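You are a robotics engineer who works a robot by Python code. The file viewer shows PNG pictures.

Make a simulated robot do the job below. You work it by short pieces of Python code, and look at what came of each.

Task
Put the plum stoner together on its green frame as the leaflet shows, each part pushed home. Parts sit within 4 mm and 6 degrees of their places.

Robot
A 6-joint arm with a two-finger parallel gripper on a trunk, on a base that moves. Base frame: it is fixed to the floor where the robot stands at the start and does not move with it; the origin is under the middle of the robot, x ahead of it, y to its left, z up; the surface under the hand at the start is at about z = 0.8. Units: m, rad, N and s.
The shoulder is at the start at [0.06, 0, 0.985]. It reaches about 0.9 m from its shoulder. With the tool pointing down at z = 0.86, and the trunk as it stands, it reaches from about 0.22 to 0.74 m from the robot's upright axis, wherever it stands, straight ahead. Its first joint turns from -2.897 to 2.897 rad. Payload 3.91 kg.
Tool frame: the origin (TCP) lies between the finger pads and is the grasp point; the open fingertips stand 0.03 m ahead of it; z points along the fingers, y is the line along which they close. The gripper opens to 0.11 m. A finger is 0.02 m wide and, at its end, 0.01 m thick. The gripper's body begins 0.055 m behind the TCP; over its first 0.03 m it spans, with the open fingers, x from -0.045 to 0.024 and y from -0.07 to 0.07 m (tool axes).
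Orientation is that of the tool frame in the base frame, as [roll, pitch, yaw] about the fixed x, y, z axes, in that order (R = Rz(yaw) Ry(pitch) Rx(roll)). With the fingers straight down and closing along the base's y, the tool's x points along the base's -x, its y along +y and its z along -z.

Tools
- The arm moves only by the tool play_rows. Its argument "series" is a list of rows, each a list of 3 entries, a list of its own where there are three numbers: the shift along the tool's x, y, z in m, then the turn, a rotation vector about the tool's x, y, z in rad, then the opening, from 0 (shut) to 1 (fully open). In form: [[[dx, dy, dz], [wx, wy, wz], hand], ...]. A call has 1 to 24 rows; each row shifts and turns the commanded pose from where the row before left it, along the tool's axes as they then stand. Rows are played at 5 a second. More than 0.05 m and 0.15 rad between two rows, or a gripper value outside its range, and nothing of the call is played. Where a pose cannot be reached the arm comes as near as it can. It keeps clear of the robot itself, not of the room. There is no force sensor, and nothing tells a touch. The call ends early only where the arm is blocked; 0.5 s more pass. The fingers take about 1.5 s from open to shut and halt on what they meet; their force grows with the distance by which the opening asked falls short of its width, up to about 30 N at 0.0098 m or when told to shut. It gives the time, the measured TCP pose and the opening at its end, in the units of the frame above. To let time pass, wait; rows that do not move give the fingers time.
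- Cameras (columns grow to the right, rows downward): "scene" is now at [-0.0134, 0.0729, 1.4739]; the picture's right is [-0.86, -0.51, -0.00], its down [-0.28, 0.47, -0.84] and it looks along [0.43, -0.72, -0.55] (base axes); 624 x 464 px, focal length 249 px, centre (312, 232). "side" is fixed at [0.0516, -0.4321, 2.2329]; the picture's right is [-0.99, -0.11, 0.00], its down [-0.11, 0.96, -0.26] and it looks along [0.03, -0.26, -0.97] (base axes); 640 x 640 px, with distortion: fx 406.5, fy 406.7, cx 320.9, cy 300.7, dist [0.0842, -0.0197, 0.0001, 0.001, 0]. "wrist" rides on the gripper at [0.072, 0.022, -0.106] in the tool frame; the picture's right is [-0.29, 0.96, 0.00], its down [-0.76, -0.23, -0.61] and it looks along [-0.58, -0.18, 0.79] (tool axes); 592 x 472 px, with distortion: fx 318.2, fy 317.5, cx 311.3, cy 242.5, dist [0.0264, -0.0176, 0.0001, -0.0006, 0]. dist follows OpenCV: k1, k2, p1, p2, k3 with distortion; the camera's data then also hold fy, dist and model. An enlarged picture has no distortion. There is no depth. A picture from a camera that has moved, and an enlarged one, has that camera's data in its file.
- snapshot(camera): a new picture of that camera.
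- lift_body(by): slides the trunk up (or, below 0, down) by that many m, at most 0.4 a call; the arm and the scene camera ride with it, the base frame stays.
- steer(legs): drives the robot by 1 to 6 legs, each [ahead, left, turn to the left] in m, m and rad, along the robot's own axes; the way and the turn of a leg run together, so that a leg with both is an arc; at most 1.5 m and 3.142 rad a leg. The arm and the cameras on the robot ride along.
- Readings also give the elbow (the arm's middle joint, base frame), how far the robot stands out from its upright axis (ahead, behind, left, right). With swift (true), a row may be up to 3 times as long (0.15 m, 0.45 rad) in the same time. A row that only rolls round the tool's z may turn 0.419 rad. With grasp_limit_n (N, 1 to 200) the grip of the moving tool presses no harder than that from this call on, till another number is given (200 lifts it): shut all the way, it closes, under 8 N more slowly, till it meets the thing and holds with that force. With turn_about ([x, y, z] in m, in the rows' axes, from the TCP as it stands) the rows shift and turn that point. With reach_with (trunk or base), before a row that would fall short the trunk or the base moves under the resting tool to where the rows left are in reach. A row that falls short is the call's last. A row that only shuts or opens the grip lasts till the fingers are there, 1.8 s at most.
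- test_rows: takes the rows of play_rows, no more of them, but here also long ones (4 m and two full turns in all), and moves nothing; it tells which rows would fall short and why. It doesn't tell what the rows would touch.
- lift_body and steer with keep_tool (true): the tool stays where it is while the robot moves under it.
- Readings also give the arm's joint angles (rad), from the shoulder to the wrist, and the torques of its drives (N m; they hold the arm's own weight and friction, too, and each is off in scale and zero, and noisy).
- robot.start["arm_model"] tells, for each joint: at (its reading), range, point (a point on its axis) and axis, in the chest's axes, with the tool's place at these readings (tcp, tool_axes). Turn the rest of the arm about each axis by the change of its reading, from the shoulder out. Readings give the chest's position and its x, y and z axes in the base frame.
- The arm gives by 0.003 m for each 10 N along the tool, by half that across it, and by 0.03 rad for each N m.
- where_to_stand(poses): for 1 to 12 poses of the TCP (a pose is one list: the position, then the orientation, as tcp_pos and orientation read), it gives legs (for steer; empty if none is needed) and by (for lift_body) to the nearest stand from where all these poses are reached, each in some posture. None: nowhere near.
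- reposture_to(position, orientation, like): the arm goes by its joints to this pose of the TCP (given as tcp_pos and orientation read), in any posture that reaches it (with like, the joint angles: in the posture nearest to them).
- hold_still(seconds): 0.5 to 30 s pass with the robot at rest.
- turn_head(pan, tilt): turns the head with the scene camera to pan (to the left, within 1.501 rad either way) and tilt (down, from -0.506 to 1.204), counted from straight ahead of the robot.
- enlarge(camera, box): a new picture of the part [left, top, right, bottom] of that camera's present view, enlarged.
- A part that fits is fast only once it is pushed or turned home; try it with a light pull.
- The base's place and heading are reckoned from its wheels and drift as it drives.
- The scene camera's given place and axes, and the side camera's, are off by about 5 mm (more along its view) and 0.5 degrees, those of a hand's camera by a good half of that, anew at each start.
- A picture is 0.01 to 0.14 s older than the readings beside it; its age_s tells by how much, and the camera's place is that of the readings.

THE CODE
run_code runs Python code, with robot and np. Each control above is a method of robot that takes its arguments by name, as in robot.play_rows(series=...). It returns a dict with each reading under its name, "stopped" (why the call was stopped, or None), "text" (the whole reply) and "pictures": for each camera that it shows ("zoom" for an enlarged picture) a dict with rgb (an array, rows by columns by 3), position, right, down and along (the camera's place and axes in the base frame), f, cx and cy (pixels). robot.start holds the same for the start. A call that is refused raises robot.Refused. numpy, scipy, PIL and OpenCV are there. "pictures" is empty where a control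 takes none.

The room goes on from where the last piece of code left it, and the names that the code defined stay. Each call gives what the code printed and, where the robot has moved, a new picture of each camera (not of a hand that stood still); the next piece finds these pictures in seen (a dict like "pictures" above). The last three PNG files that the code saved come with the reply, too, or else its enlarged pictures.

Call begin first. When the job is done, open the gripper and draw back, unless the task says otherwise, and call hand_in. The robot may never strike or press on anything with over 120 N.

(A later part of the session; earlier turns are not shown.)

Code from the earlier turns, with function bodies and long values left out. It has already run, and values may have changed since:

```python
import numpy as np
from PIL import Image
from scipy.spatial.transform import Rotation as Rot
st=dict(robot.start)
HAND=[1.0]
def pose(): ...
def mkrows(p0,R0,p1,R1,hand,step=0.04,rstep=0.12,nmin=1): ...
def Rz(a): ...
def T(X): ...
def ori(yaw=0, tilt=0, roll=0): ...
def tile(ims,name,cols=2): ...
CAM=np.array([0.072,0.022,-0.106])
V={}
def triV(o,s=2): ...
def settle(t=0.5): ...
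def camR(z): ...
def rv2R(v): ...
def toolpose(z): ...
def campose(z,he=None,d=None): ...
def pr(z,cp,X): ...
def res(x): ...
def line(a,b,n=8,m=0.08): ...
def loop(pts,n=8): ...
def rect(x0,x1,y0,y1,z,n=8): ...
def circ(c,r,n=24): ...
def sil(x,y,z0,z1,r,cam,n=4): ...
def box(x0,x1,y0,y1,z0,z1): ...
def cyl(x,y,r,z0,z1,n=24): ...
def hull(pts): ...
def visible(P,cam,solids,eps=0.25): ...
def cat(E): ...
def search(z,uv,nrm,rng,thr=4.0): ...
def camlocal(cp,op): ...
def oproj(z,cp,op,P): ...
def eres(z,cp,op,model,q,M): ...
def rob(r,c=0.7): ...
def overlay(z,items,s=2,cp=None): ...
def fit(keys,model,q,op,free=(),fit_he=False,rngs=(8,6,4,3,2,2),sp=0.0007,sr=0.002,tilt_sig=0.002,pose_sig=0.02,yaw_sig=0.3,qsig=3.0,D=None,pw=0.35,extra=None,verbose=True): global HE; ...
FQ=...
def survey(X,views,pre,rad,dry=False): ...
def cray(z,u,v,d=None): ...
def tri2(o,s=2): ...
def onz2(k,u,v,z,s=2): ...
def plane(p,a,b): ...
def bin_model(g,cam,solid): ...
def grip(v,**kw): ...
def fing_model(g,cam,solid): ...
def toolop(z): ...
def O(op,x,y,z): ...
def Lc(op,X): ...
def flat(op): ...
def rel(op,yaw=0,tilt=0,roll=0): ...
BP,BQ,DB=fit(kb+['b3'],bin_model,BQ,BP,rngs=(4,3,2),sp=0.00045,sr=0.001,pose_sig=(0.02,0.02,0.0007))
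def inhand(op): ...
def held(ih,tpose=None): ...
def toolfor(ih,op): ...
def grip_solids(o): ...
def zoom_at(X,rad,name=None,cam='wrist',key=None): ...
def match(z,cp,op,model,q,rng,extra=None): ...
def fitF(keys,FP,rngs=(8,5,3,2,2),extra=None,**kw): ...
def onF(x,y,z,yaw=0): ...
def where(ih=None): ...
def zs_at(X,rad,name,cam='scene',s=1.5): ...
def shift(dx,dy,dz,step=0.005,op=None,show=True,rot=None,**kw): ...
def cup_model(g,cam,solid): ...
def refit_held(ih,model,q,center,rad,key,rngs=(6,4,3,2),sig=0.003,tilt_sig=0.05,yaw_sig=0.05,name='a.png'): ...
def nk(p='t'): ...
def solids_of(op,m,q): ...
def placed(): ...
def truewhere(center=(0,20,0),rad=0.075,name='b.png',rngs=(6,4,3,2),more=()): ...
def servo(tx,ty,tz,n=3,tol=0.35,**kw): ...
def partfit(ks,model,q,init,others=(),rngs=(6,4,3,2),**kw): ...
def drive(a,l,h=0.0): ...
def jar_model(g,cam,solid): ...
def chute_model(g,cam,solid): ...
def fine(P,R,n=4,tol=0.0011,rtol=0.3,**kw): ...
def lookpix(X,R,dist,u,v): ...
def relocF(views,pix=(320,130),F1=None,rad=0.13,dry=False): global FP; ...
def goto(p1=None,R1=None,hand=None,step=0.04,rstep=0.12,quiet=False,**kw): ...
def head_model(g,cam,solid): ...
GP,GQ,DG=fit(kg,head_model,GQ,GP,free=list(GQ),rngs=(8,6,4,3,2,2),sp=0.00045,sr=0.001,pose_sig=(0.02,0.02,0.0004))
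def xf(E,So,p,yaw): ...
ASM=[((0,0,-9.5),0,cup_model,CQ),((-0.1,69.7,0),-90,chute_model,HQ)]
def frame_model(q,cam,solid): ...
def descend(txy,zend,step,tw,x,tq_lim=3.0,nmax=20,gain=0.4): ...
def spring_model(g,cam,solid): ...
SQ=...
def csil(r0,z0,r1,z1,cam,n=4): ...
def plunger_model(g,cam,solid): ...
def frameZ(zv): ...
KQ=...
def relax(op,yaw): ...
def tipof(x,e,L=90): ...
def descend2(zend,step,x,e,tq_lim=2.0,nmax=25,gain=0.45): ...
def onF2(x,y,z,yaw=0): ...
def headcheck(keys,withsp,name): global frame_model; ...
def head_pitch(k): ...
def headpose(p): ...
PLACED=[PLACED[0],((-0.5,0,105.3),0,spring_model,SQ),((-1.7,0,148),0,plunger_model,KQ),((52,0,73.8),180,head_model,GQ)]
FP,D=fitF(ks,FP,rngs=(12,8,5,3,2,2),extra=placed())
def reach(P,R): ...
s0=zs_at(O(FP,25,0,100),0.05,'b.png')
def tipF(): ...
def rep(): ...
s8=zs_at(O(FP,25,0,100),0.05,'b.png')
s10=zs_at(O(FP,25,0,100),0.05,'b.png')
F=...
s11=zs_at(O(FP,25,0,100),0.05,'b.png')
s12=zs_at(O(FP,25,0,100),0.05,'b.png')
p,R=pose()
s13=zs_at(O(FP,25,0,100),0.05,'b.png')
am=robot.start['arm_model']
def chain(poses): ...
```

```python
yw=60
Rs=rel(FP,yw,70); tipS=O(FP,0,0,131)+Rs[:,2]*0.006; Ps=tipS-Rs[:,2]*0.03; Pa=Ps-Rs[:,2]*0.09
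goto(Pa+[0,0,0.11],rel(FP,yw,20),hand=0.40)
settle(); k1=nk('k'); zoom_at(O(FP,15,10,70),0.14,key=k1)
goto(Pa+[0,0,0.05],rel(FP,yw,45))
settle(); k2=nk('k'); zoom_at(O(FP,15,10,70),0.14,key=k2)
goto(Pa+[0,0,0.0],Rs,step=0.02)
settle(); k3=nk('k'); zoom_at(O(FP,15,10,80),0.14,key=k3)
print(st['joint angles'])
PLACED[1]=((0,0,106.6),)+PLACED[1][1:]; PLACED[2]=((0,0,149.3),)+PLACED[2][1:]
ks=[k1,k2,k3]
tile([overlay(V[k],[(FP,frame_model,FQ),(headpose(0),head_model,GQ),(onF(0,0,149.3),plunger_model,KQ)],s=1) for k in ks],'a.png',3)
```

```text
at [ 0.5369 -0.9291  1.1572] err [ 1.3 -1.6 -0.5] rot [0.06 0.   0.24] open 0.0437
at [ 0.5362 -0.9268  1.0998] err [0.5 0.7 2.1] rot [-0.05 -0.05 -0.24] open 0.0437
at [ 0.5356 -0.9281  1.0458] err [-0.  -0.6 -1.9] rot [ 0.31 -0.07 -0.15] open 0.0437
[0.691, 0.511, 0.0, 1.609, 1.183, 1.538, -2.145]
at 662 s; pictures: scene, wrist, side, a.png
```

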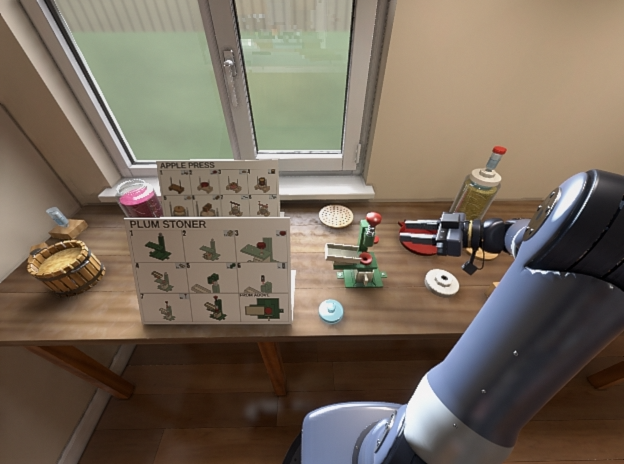

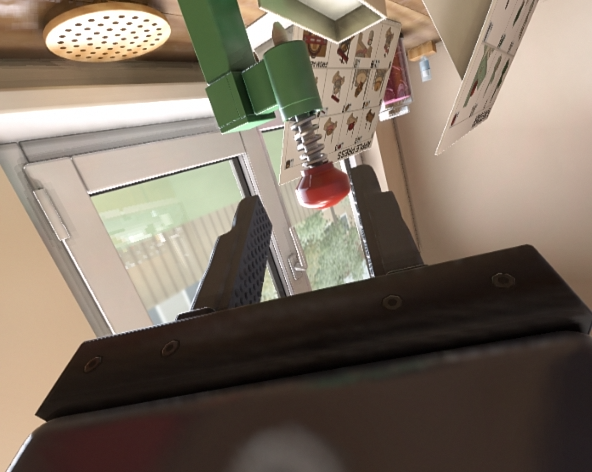

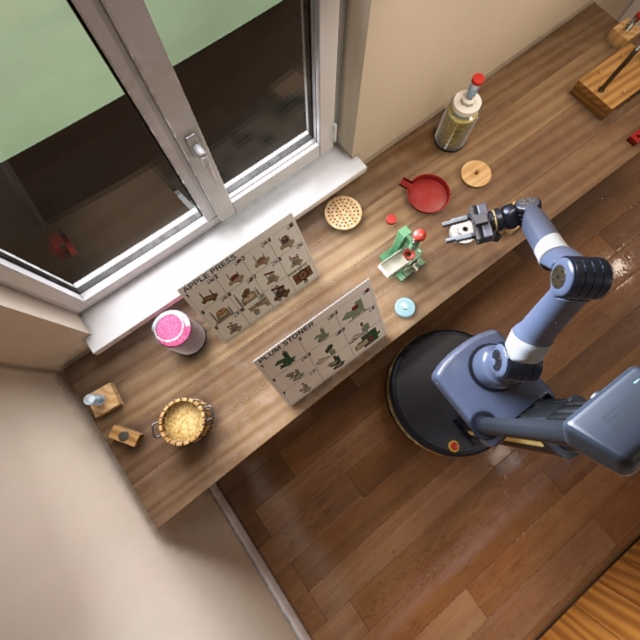

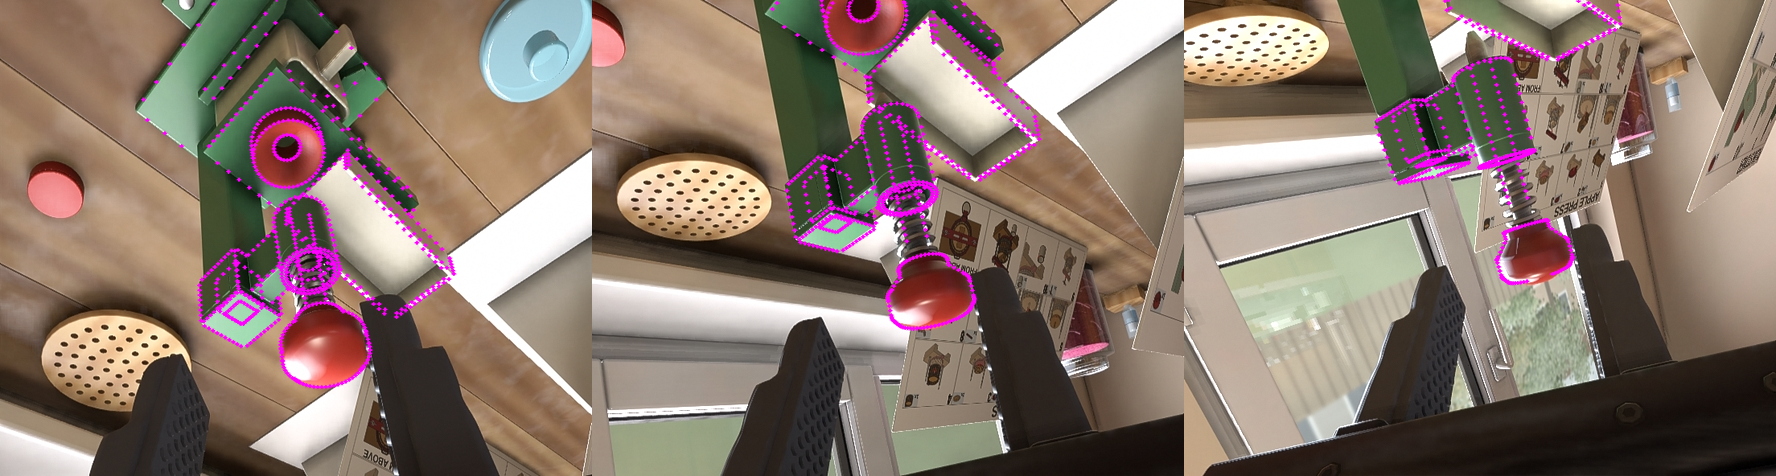

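```python
fine(Ps-Rs[:,2]*0.035,Rs) if False else None
goto(Ps-Rs[:,2]*0.035,Rs,step=0.015); fine(Ps-Rs[:,2]*0.035,Rs,tol=0.0008)
k4=nk('k'); z=zoom_at(O(FP,10,0,125),0.06,key=k4)
overlay(z,[(headpose(0),head_model,GQ),(onF(0,0,149.3),plunger_model,KQ),(onF(0,0,106.6),spring_model,SQ)],s=2).save('a.png')
zs_at(O(FP,0,-20,130),0.08,'b.png')
print(st['joint torques'])
```

```text
at [ 0.5619 -0.8814  1.0297] err [1.5 0.8 0.9] rot [ 0.18  0.18 -0.01] open 0.0437
fine [ 0.5604 -0.8824  1.0291] err [ 0.  -0.3  0.3] [-0.09 -0.21  0.01]
[0.82, -12.85, -0.08, -4.21, 0.77, 0.62, -0.01]
at 667 s; pictures: scene, wrist, side, a.png, b.png
```

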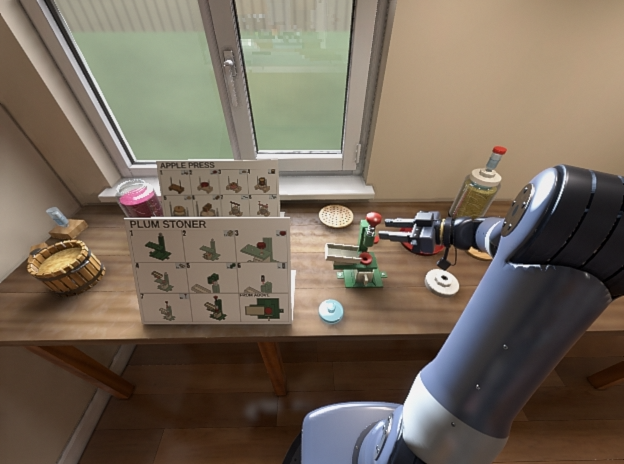

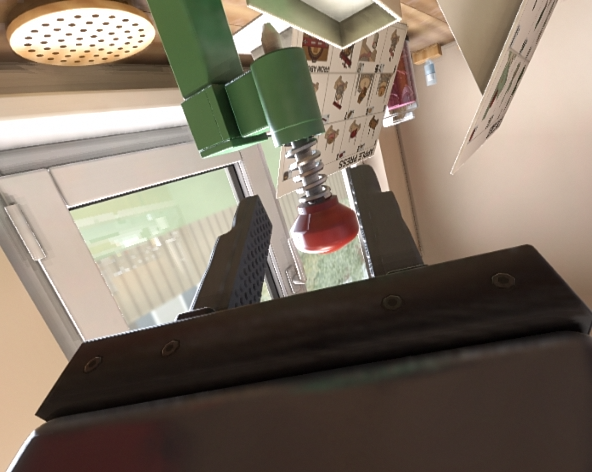

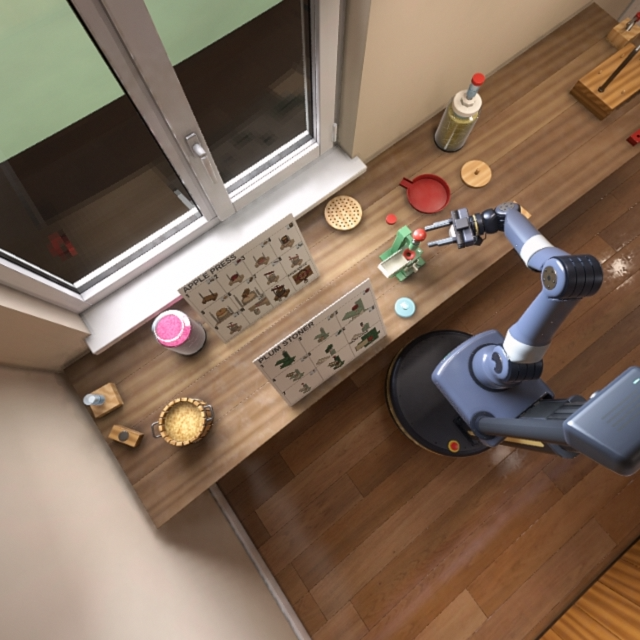

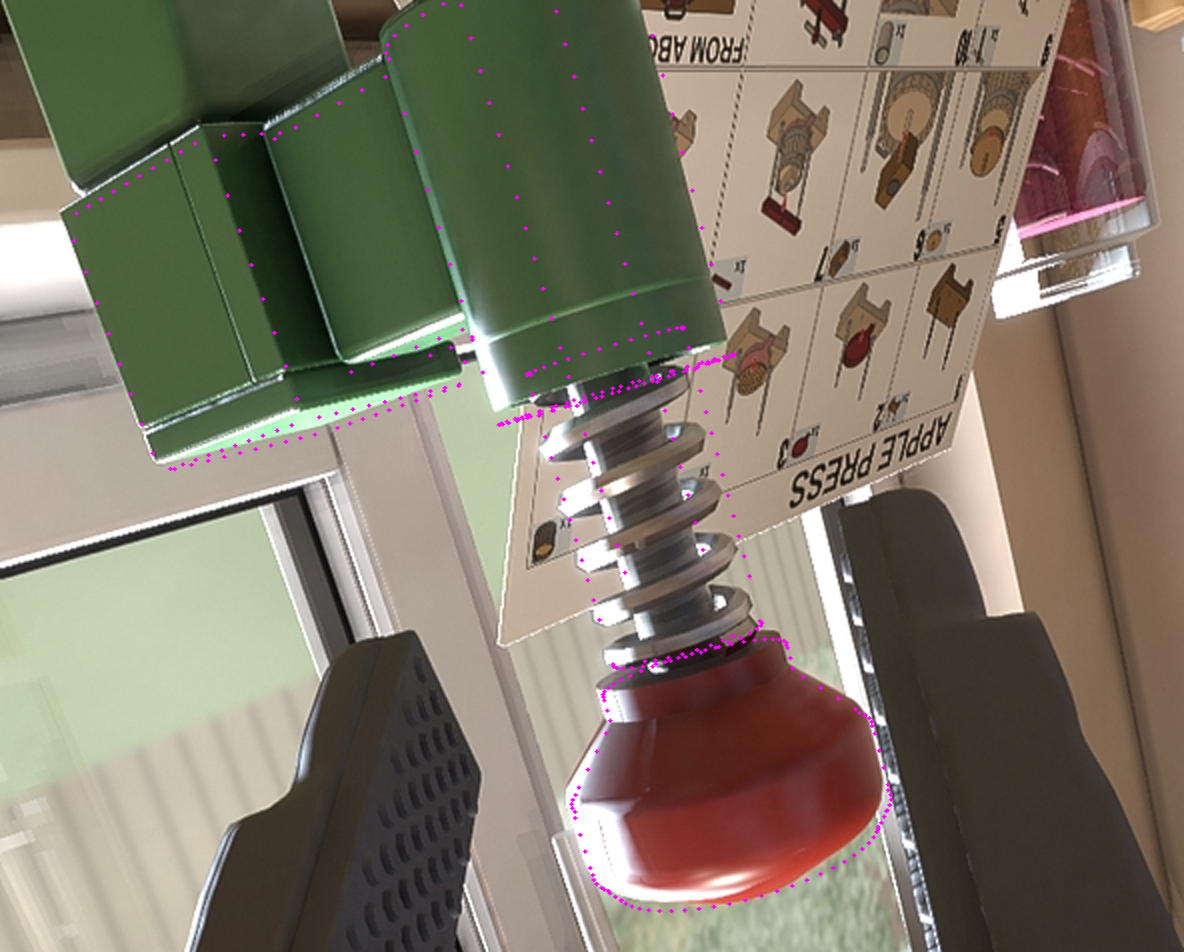

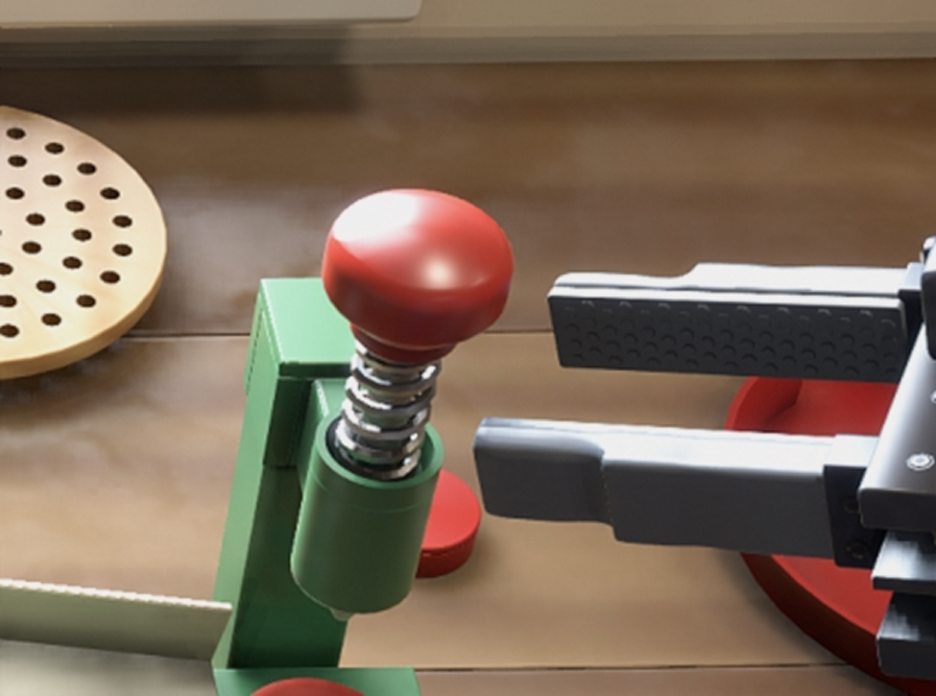

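```python
Ps2=Ps-Rs[:,1]*0.0009+np.array([0,0,-0.0008])
goto(Ps2-Rs[:,2]*0.008,Rs,step=0.008); fine(Ps2,Rs,tol=0.0007)
k5=nk('k'); z=zoom_at(O(FP,10,0,125),0.06,key=k5)
overlay(z,[(headpose(0),head_model,GQ),(onF(0,0,149.3),plunger_model,KQ),(onF(0,0,106.6),spring_model,SQ)],s=2).save('a.png')
zs_at(O(FP,0,-20,130),0.08,'b.png')
print(st['joint torques'])
```

```text
at [ 0.5732 -0.8612  1.0192] err [-0.1 -0.9  0.4] rot [-0.1  -0.22  0.07] open 0.0437
fine [ 0.5772 -0.8529  1.0163] err [0.2 0.8 0.2] [0.22 0.01 0.07]
[0.85, -13.94, -0.48, -4.88, 0.69, 0.7, 0.01]
at 673 s; pictures: scene, wrist, side, a.png, b.png
```

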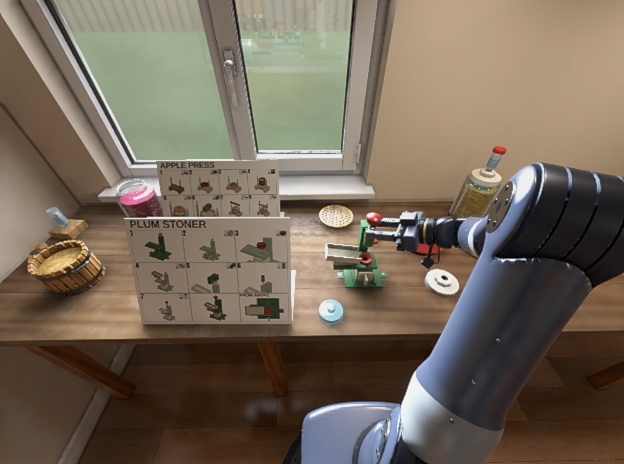

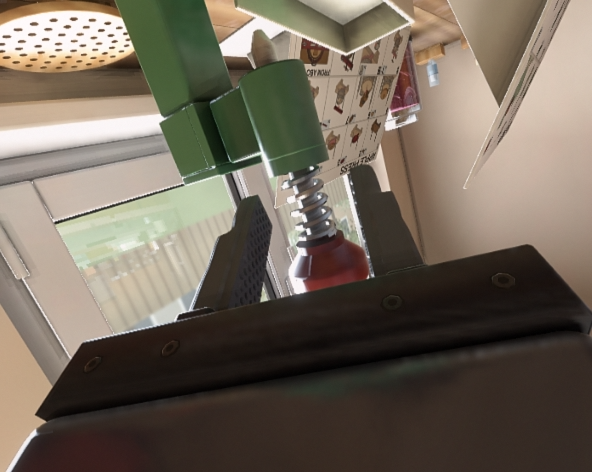

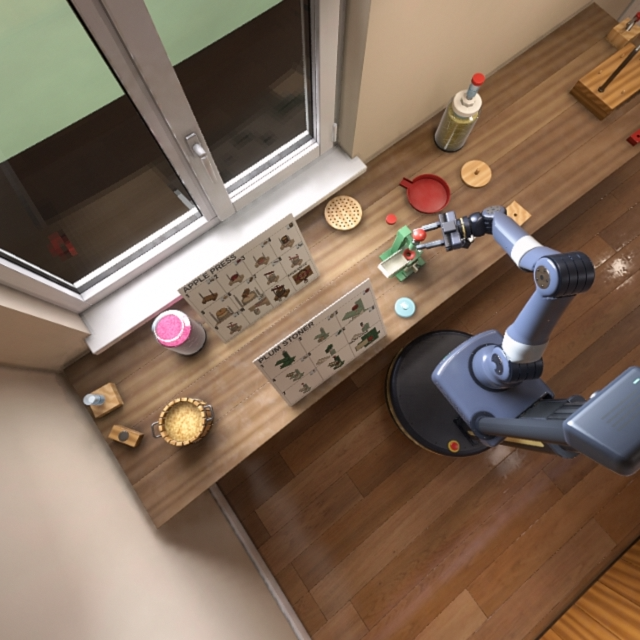

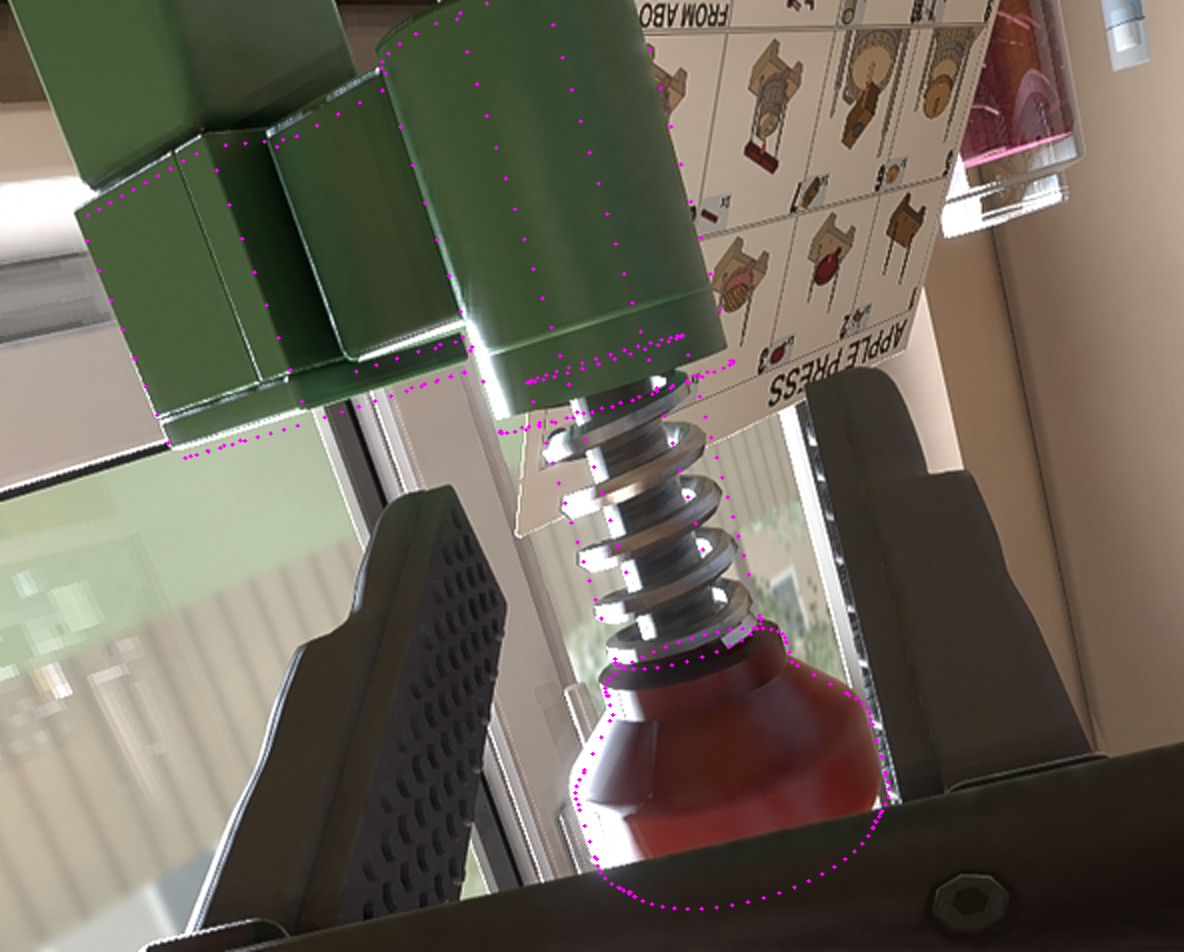

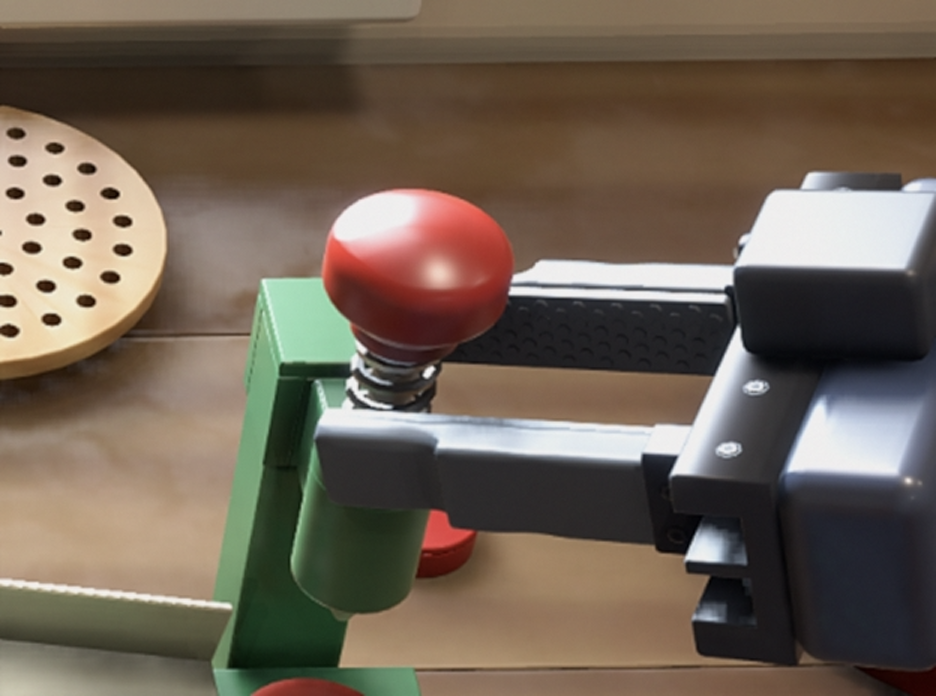

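```python
def tp():
    p,R=pose(); print('tip',Lc(FP,p+R[:,2]*0.024).round(2),(FP[1].T@Rot.from_matrix(R@Rs.T).as_rotvec(degrees=True)).round(2),st['joint torques'],st['opening']); return Lc(FP,p+R[:,2]*0.024)
tp()
grip(0,grasp_limit_n=9); settle(); t0=tp()
za=zoom_at(O(FP,10,0,125),0.06)
shift(0,0,3,step=0.0015,show=False); settle(); tp()
zb=zoom_at(O(FP,10,0,125),0.06)
tile([Image.fromarray(za['rgb']),Image.fromarray(zb['rgb'])],'a.png',2)
```

```text
tip [  0.98   0.38 130.51] [0.22 0.   0.07] [0.85, -13.94, -0.48, -4.88, 0.69, 0.7, 0.01] 0.0437
opening 0.0194
tip [  1.11   0.72 130.5 ] [-0.26  0.21  0.02] [0.7, -12.73, -0.5, -3.93, 0.3, 0.63, -0.02] 0.0194
tip [  0.81   0.01 132.28] [-0.27  0.31  0.01] [0.91, -13.93, -0.28, -5.02, 0.88, 0.86, -0.05] 0.0194
at 677 s; pictures: scene, wrist, side, a.png
```

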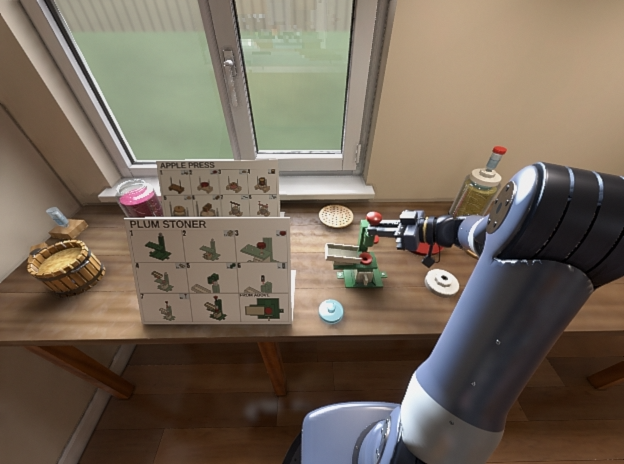

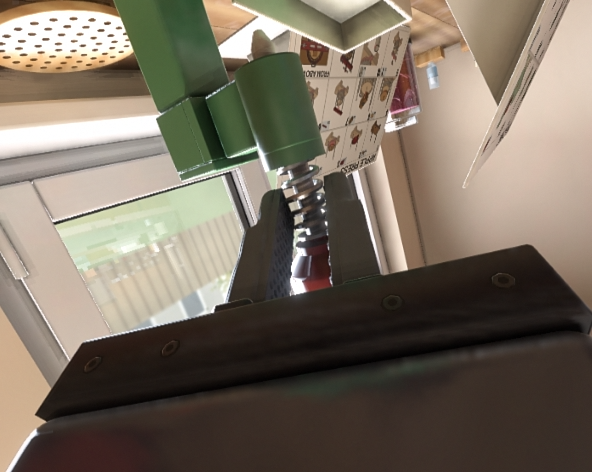

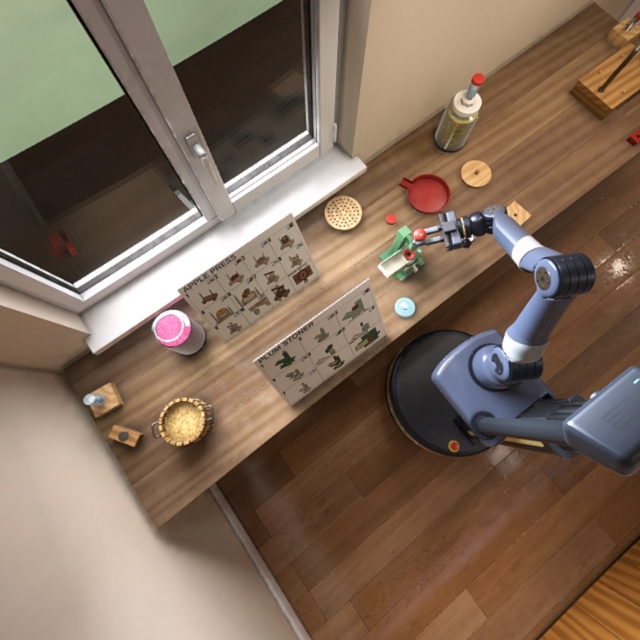

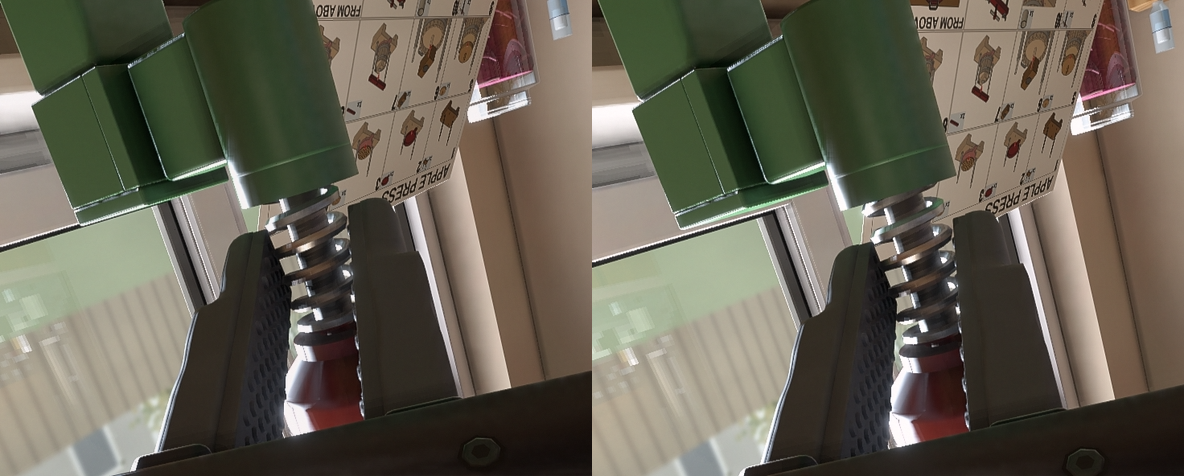

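```python
shift(0,0,4.5,step=0.0015,show=False); settle(1.5); t=tp()
zc=zoom_at(O(FP,10,0,125),0.06)
shift(0,0,-3,step=0.0015,show=False); settle(); t=tp()
for i in range(6):
    if t[2]<t0[2]+0.5: break
    shift(0,0,-1.2,show=False); settle(); t=tp()
zd=zoom_at(O(FP,10,0,125),0.06)
tile([Image.fromarray(z_['rgb']) for z_ in(za,zc,zd)],'a.png',3)
```

```text
tip [  0.37  -0.97 137.78] [-0.27  0.31  0.01] [1.14, -13.39, -0.21, -4.82, 0.86, 0.69, 0.04] 0.0194
tip [  1.25   1.   135.38] [-0.27  0.31  0.01] [0.6, -13.7, -0.45, -4.72, 0.89, 0.82, 0.0] 0.0194
tip [  0.59  -0.62 134.68] [-0.27  0.31  0.01] [1.14, -13.66, -0.32, -4.97, 0.86, 0.87, 0.05] 0.0194
tip [  0.16  -1.04 133.18] [-0.27  0.31  0.01] [1.07, -14.01, 0.36, -4.51, 0.81, 0.67, -0.06] 0.0194
tip [  1.44  -0.77 132.18] [-0.27  0.31  0.01] [0.99, -13.75, -0.3, -4.84, 0.9, 0.77, -0.02] 0.0194
tip [  0.74   0.37 129.68] [-0.27  0.31  0.01] [1.0, -14.22, -0.33, -5.28, 0.82, 0.75, -0.09] 0.0194
at 685 s; pictures: scene, wrist, side, a.png
```

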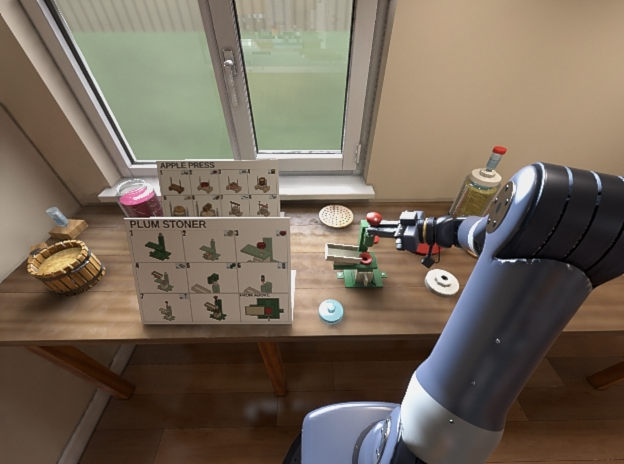

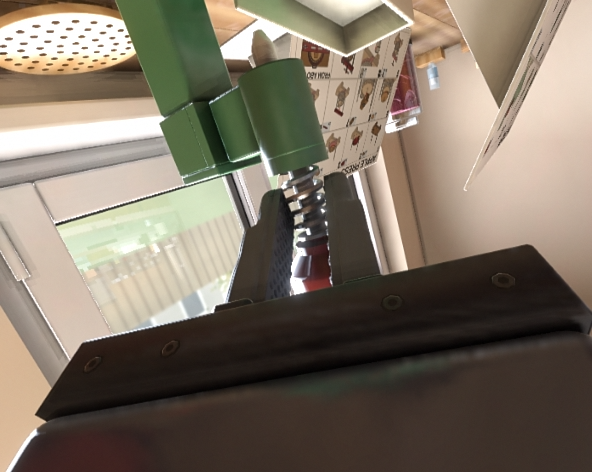

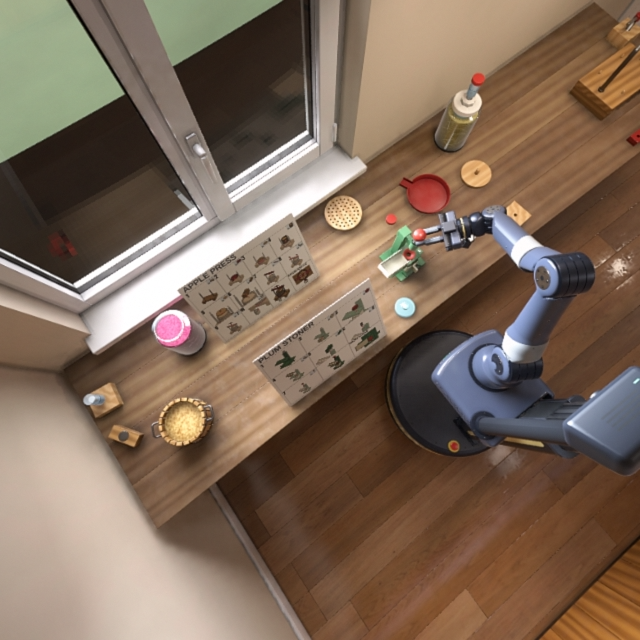

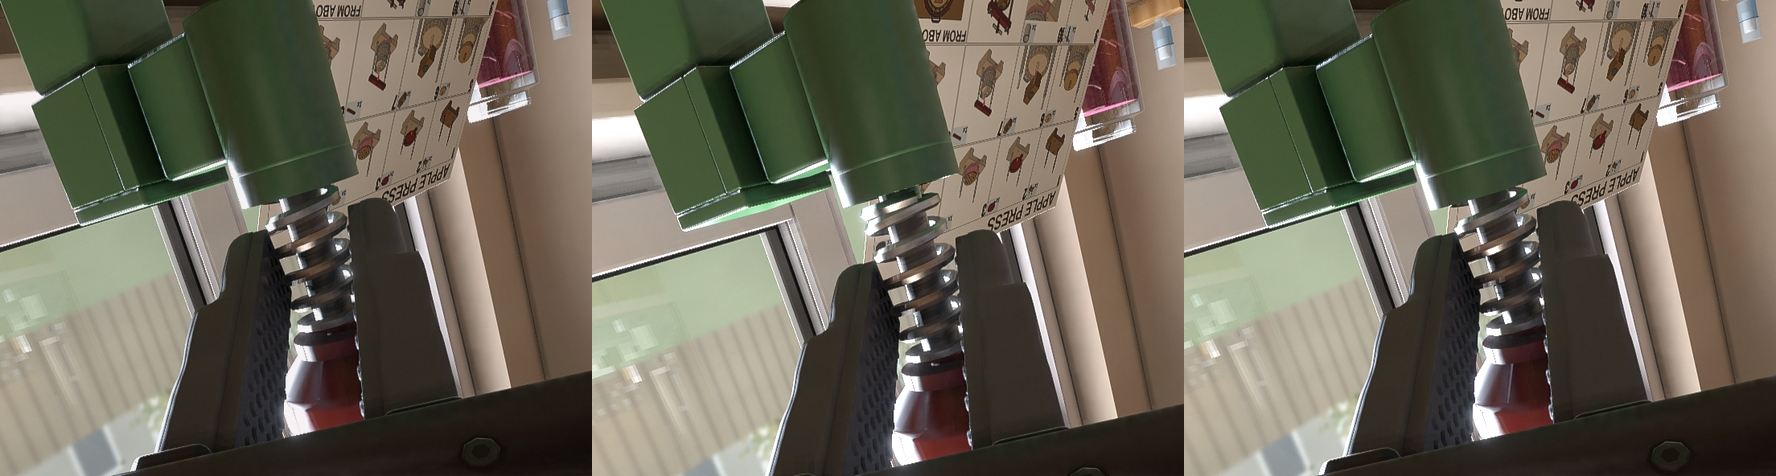

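```python
grip(0.58); settle(1.0); tp()
ze=zoom_at(O(FP,10,0,125),0.06)
Pk=Ps2+np.array([0,0,0.0365])+FP[1]@Rz(np.radians(yw))@np.array([0.004,0,0])
goto(Pk,Rs,step=0.01); fine(Pk,Rs,tol=0.0008); tp()
zf=zoom_at(O(FP,10,0,145),0.06)
tile([Image.fromarray(ze['rgb']),overlay(zf,[(headpose(0),head_model,GQ),(onF(0,0,149.3),plunger_model,KQ)],s=1)],'a.png',2)
zs_at(O(FP,0,-20,130),0.08,'b.png')
```

```text
opening 0.0636
tip [  0.66   0.53 129.59] [-0.24 -0.22  0.08] [1.07, -13.78, 0.06, -5.25, 0.68, 0.68, -0.01] 0.0636
at [ 0.5804 -0.851   1.0519] err [ 1.5 -0.9 -0.7] rot [ 0.19  0.42 -0.05] open 0.0636
fine [ 0.5793 -0.8498  1.0528] err [0.4 0.4 0.2] [0.09 0.01 0.02]
tip [  3.15   3.43 166.96] [0.09 0.01 0.02] [0.6, -12.66, -0.5, -4.93, 0.78, 0.57, -0.02] 0.0636
at 691 s; pictures: scene, wrist, side, a.png, b.png
```

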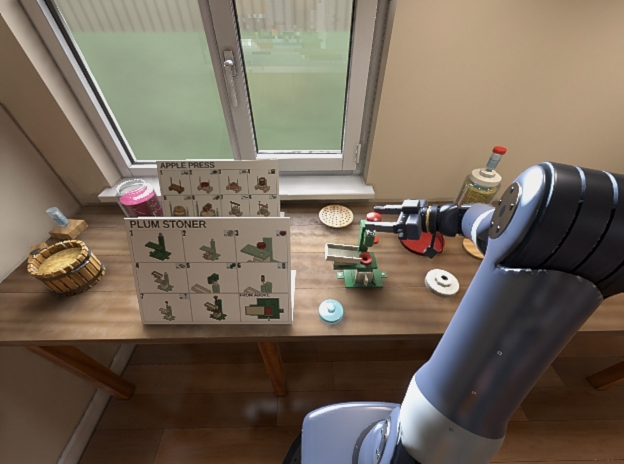

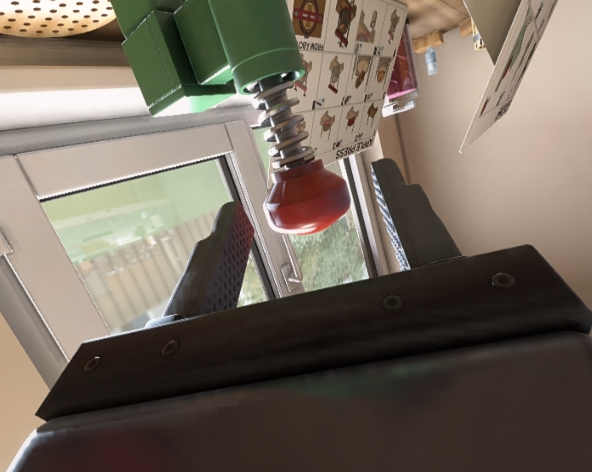

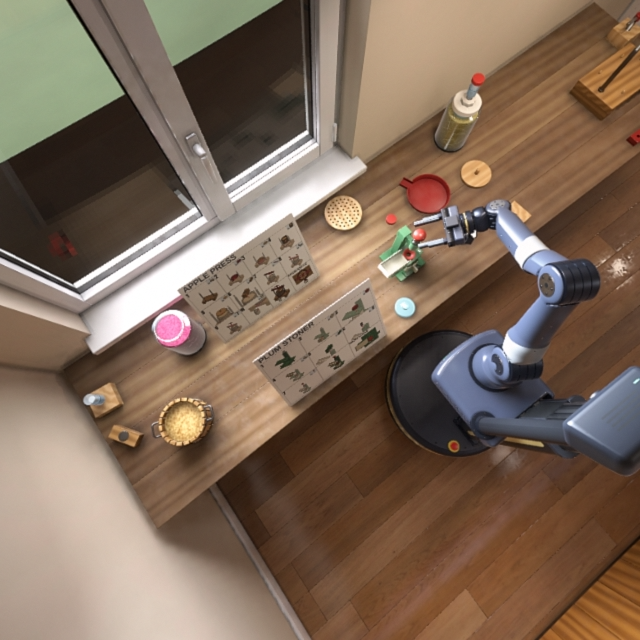

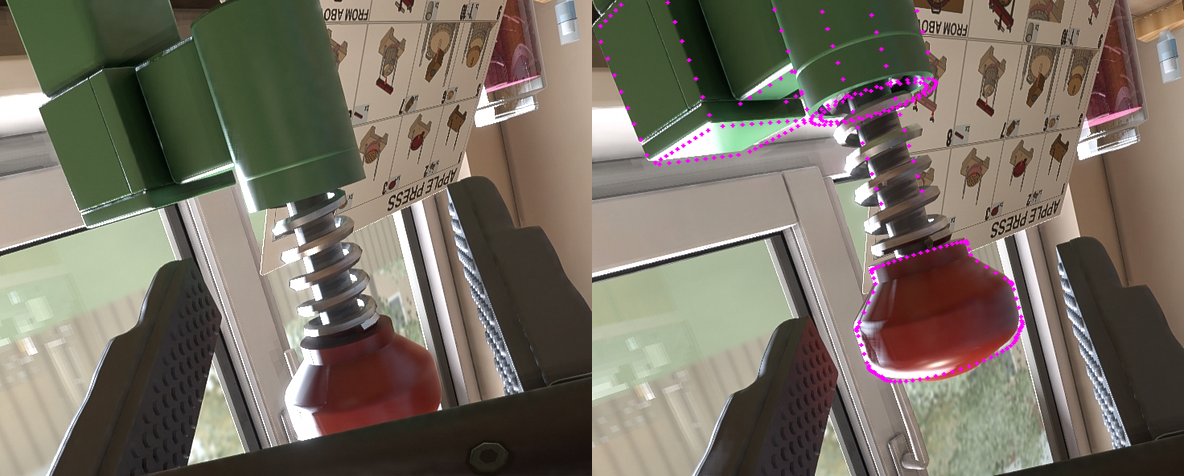

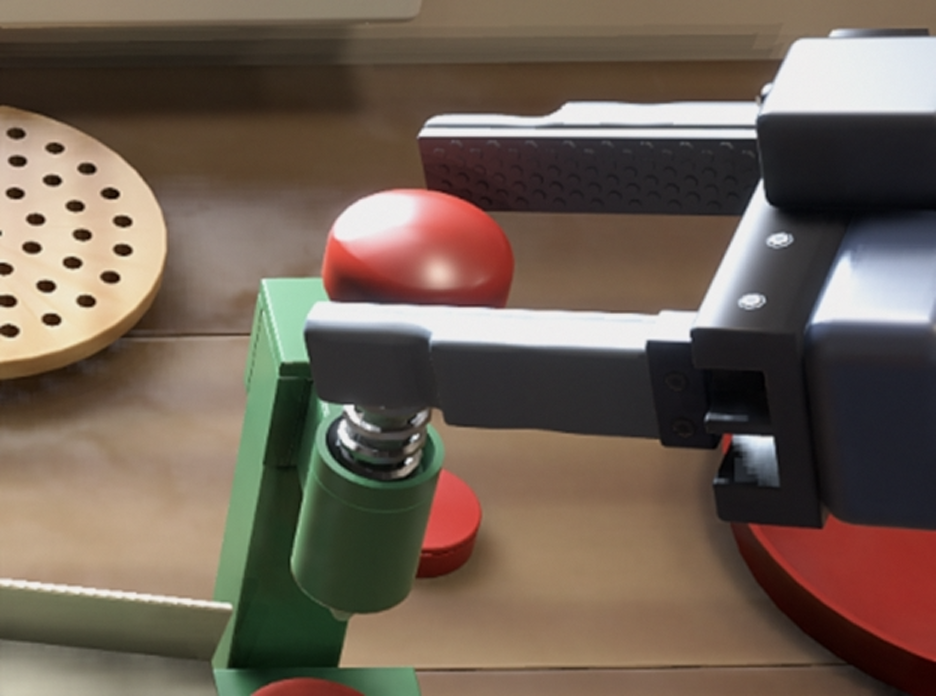

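```python
grip(0,grasp_limit_n=9); settle(); t0=tp()
za=zoom_at(O(FP,10,0,145),0.06)
shift(0,0,3,step=0.0015,show=False); settle(); tp()
if st['joint torques'][1]>-15.5:
    shift(0,0,4.5,step=0.0015,show=False); settle(1.5); t=tp()
    zc=zoom_at(O(FP,10,0,145),0.06)
    shift(0,0,-3,step=0.0015,show=False); settle(); t=tp()
    for i in range(5):
        if t[2]<t0[2]+0.5 or st['joint torques'][1]>-11.8: break
        shift(0,0,-1.2,show=False); settle(); t=tp()
    zd=zoom_at(O(FP,10,0,145),0.06)
    tile([Image.fromarray(z_['rgb']) for z_ in(za,zc,zd)],'a.png',3)
```

```text
opening 0.0389
tip [  1.55   3.81 166.98] [ 0.21  0.1  -0.06] [0.5, -11.6, -0.23, -4.28, 0.37, 0.52, 0.02] 0.0389
tip [  2.25   2.6  169.82] [0.13 0.3  0.03] [1.18, -13.57, 0.0, -5.23, 0.94, 0.61, -0.04] 0.0389
tip [  2.11   2.88 174.62] [0.11 0.27 0.04] [0.84, -13.46, -0.22, -5.8, 0.82, 0.57, -0.09] 0.0389
tip [  2.94   3.77 173.02] [ 0.11  0.27 -0.07] [1.0, -13.37, -0.19, -5.53, 0.9, 0.66, 0.08] 0.0389
tip [  2.82   3.89 170.66] [0.26 0.29 0.08] [1.13, -13.56, -0.77, -5.29, 1.0, 0.56, -0.02] 0.0389
tip [  1.53   2.5  171.26] [0.24 0.26 0.09] [1.38, -13.05, 0.02, -5.57, 0.9, 0.65, -0.02] 0.0389
tip [  2.15   4.42 168.29] [ 0.05  0.28 -0.01] [1.32, -13.62, 0.08, -5.11, 0.89, 0.69, 0.02] 0.0389
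tip [  2.08   4.52 167.86] [0.17 0.14 0.05] [0.99, -12.13, -0.49, -3.81, 0.49, 0.47, 0.0] 0.0389
tip [  1.28   3.25 168.13] [ 0.31  0.04 -0.11] [0.96, -11.3, -0.32, -4.32, 0.14, 0.03, 0.02] 0.0389
at 704 s; pictures: scene, wrist, side, a.png
```

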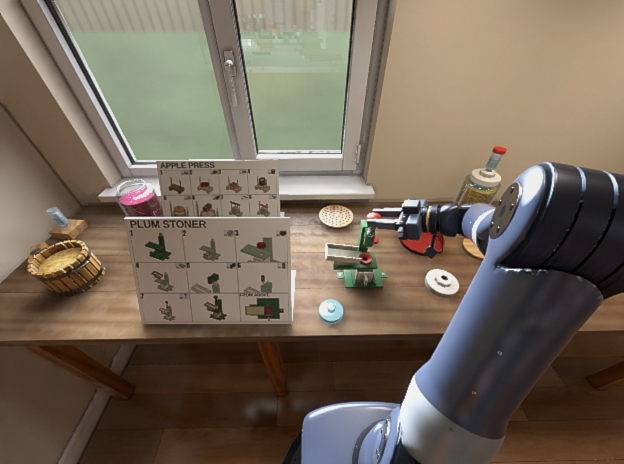

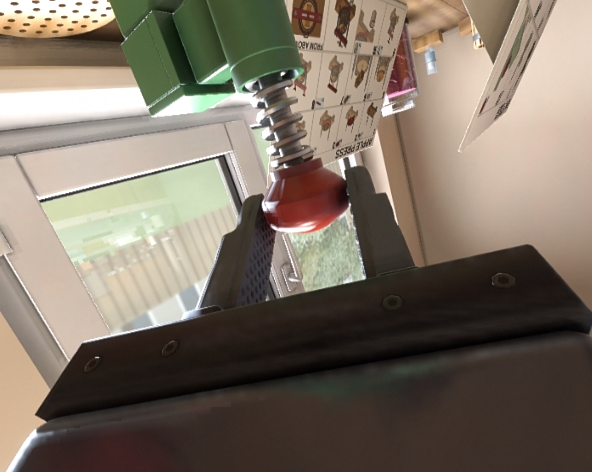

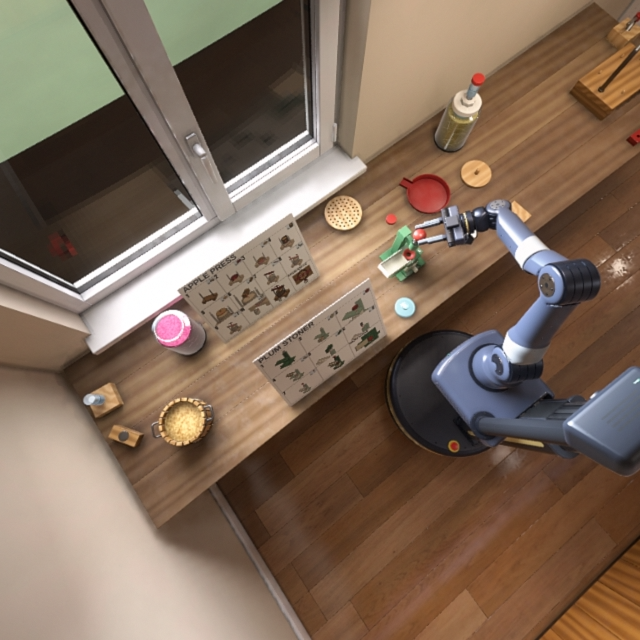

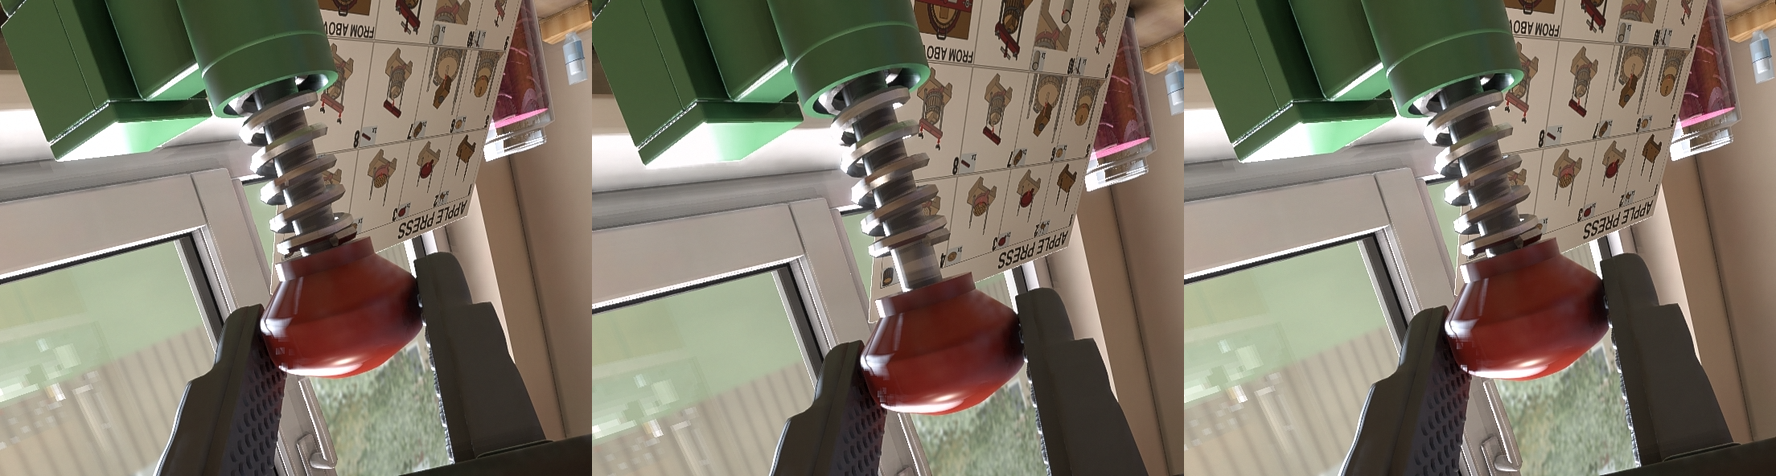

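```python
grip(0.7,grasp_limit_n=200); settle(); tp()
p,R=pose()
goto(p-Rs[:,2]*0.05,Rs,step=0.015)
goto(p-Rs[:,2]*0.11,Rs,step=0.025,hand=1.0)
fk=[]
def shot(P,R,X=O(FP,12,15,70),rad=0.14):
    goto(P,R); settle(); k=nk('k'); zoom_at(X,rad,key=k); fk.append(k)
Xc=O(FP,12,15,65)
for yw_,tl_,d_ in[(60,45,0.30),(88,40,0.30),(60,20,0.32),(25,30,0.32)]:
    R=ori(yw_,tl_); P=lookpix(Xc,R,d_,320,130)
    tipp=P+R[:,2]*0.03
    print(yw_,tl_,T(P),Lc(FP,tipp).round(0),T(P+R@CAM))
```

```text
opening 0.0768
tip [  4.31   2.18 166.45] [-0.2   0.08  0.09] [0.49, -12.78, -0.41, -5.35, 0.77, 0.56, -0.09] 0.0768
at [ 0.5553 -0.891   1.0705] err [-2.6  1.2  1. ] rot [ 0.25  0.07 -0.06] open 0.0768
at [ 0.532  -0.9429  1.0891] err [ 1.1 -1.2 -0.9] rot [-0.15 -0.18 -0.22] open 0.11
60 45 [ 0.5308 -0.9407  1.0562] [-48. -88. 157.] [ 0.4488 -1.0387  1.0803]
88 40 [ 0.5966 -0.9478  1.068 ] [  8. -95. 167.] [ 0.5703 -1.0702  1.1029]
60 20 [ 0.5541 -0.8977  1.1206] [-29. -55. 215.] [ 0.4831 -0.9767  1.1955]
25 30 [ 0.4898 -0.8702  1.102 ] [-84. -28. 198.] [ 0.376  -0.899   1.1578]
at 708 s; pictures: scene, wrist, side
```

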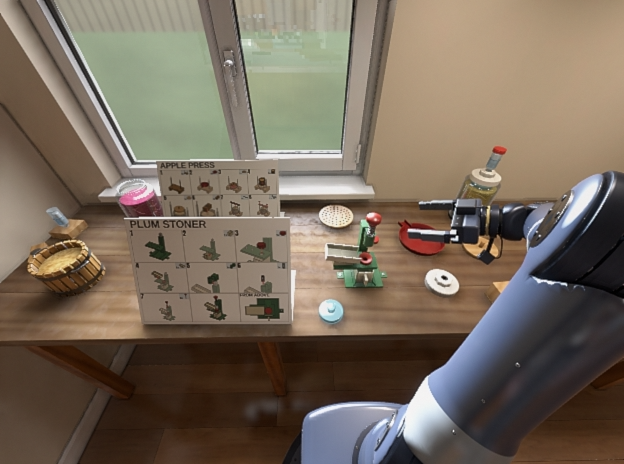

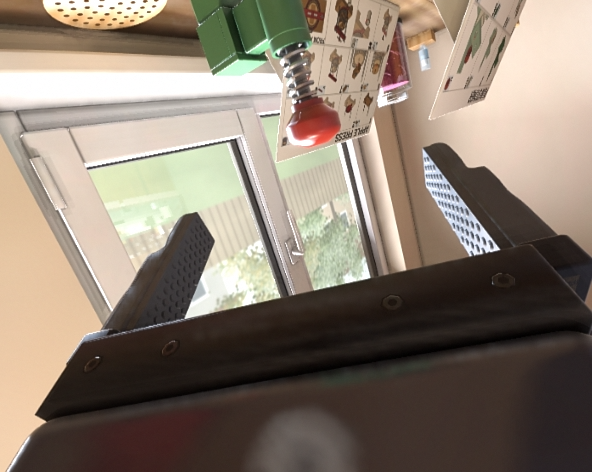

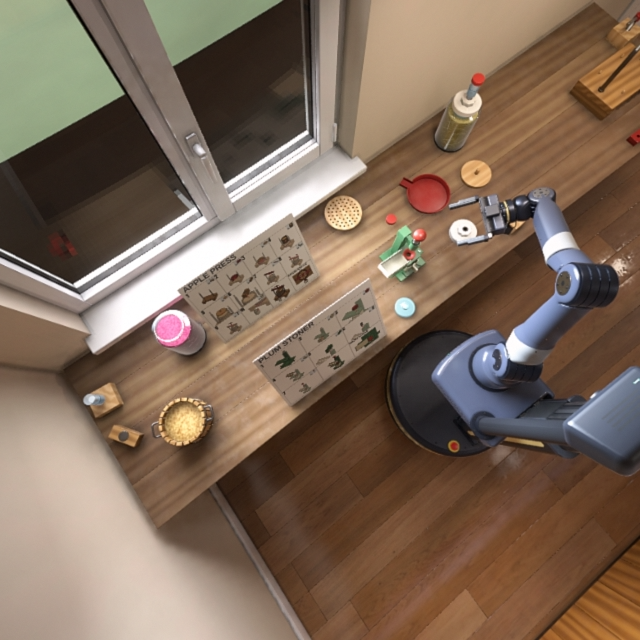

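```python
for yw_,tl_,d_ in[(60,45,0.30),(88,40,0.30),(60,20,0.32),(25,30,0.32)]:
    R=ori(yw_,tl_); P=lookpix(Xc,R,d_,320,130); shot(P,R)
print(ASM and [(a if not callable(a) else a.__name__) for a in ASM[0]][:3])
tile([overlay(V[k],[(FP,frame_model,FQ),(headpose(0),head_model,GQ),(onF(0,0,149.3),plunger_model,KQ),(onF(1,1,-68.2),bin_model,BQ)],s=1.5) if False else Image.fromarray(V[k]['rgb']) for k in fk],'a.png',2)
```

```text
at [ 0.5305 -0.9412  1.0578] err [-0.3 -0.5  1.6] rot [-0.16 -0.35 -0.25] open 0.11
at [ 0.5952 -0.9478  1.0676] err [-1.4 -0.1 -0.4] rot [0.07 0.51 0.35] open 0.11
at [ 0.5549 -0.8967  1.1207] err [0.8 0.9 0.1] rot [0.26 0.01 0.02] open 0.11
at [ 0.4901 -0.8694  1.0994] err [ 0.2  0.8 -2.6] rot [-0.2  -0.12 -0.3 ] open 0.11
[(0, 0, -9.5), 0, 'cup_model']
at 716 s; pictures: scene, wrist, side, a.png
```

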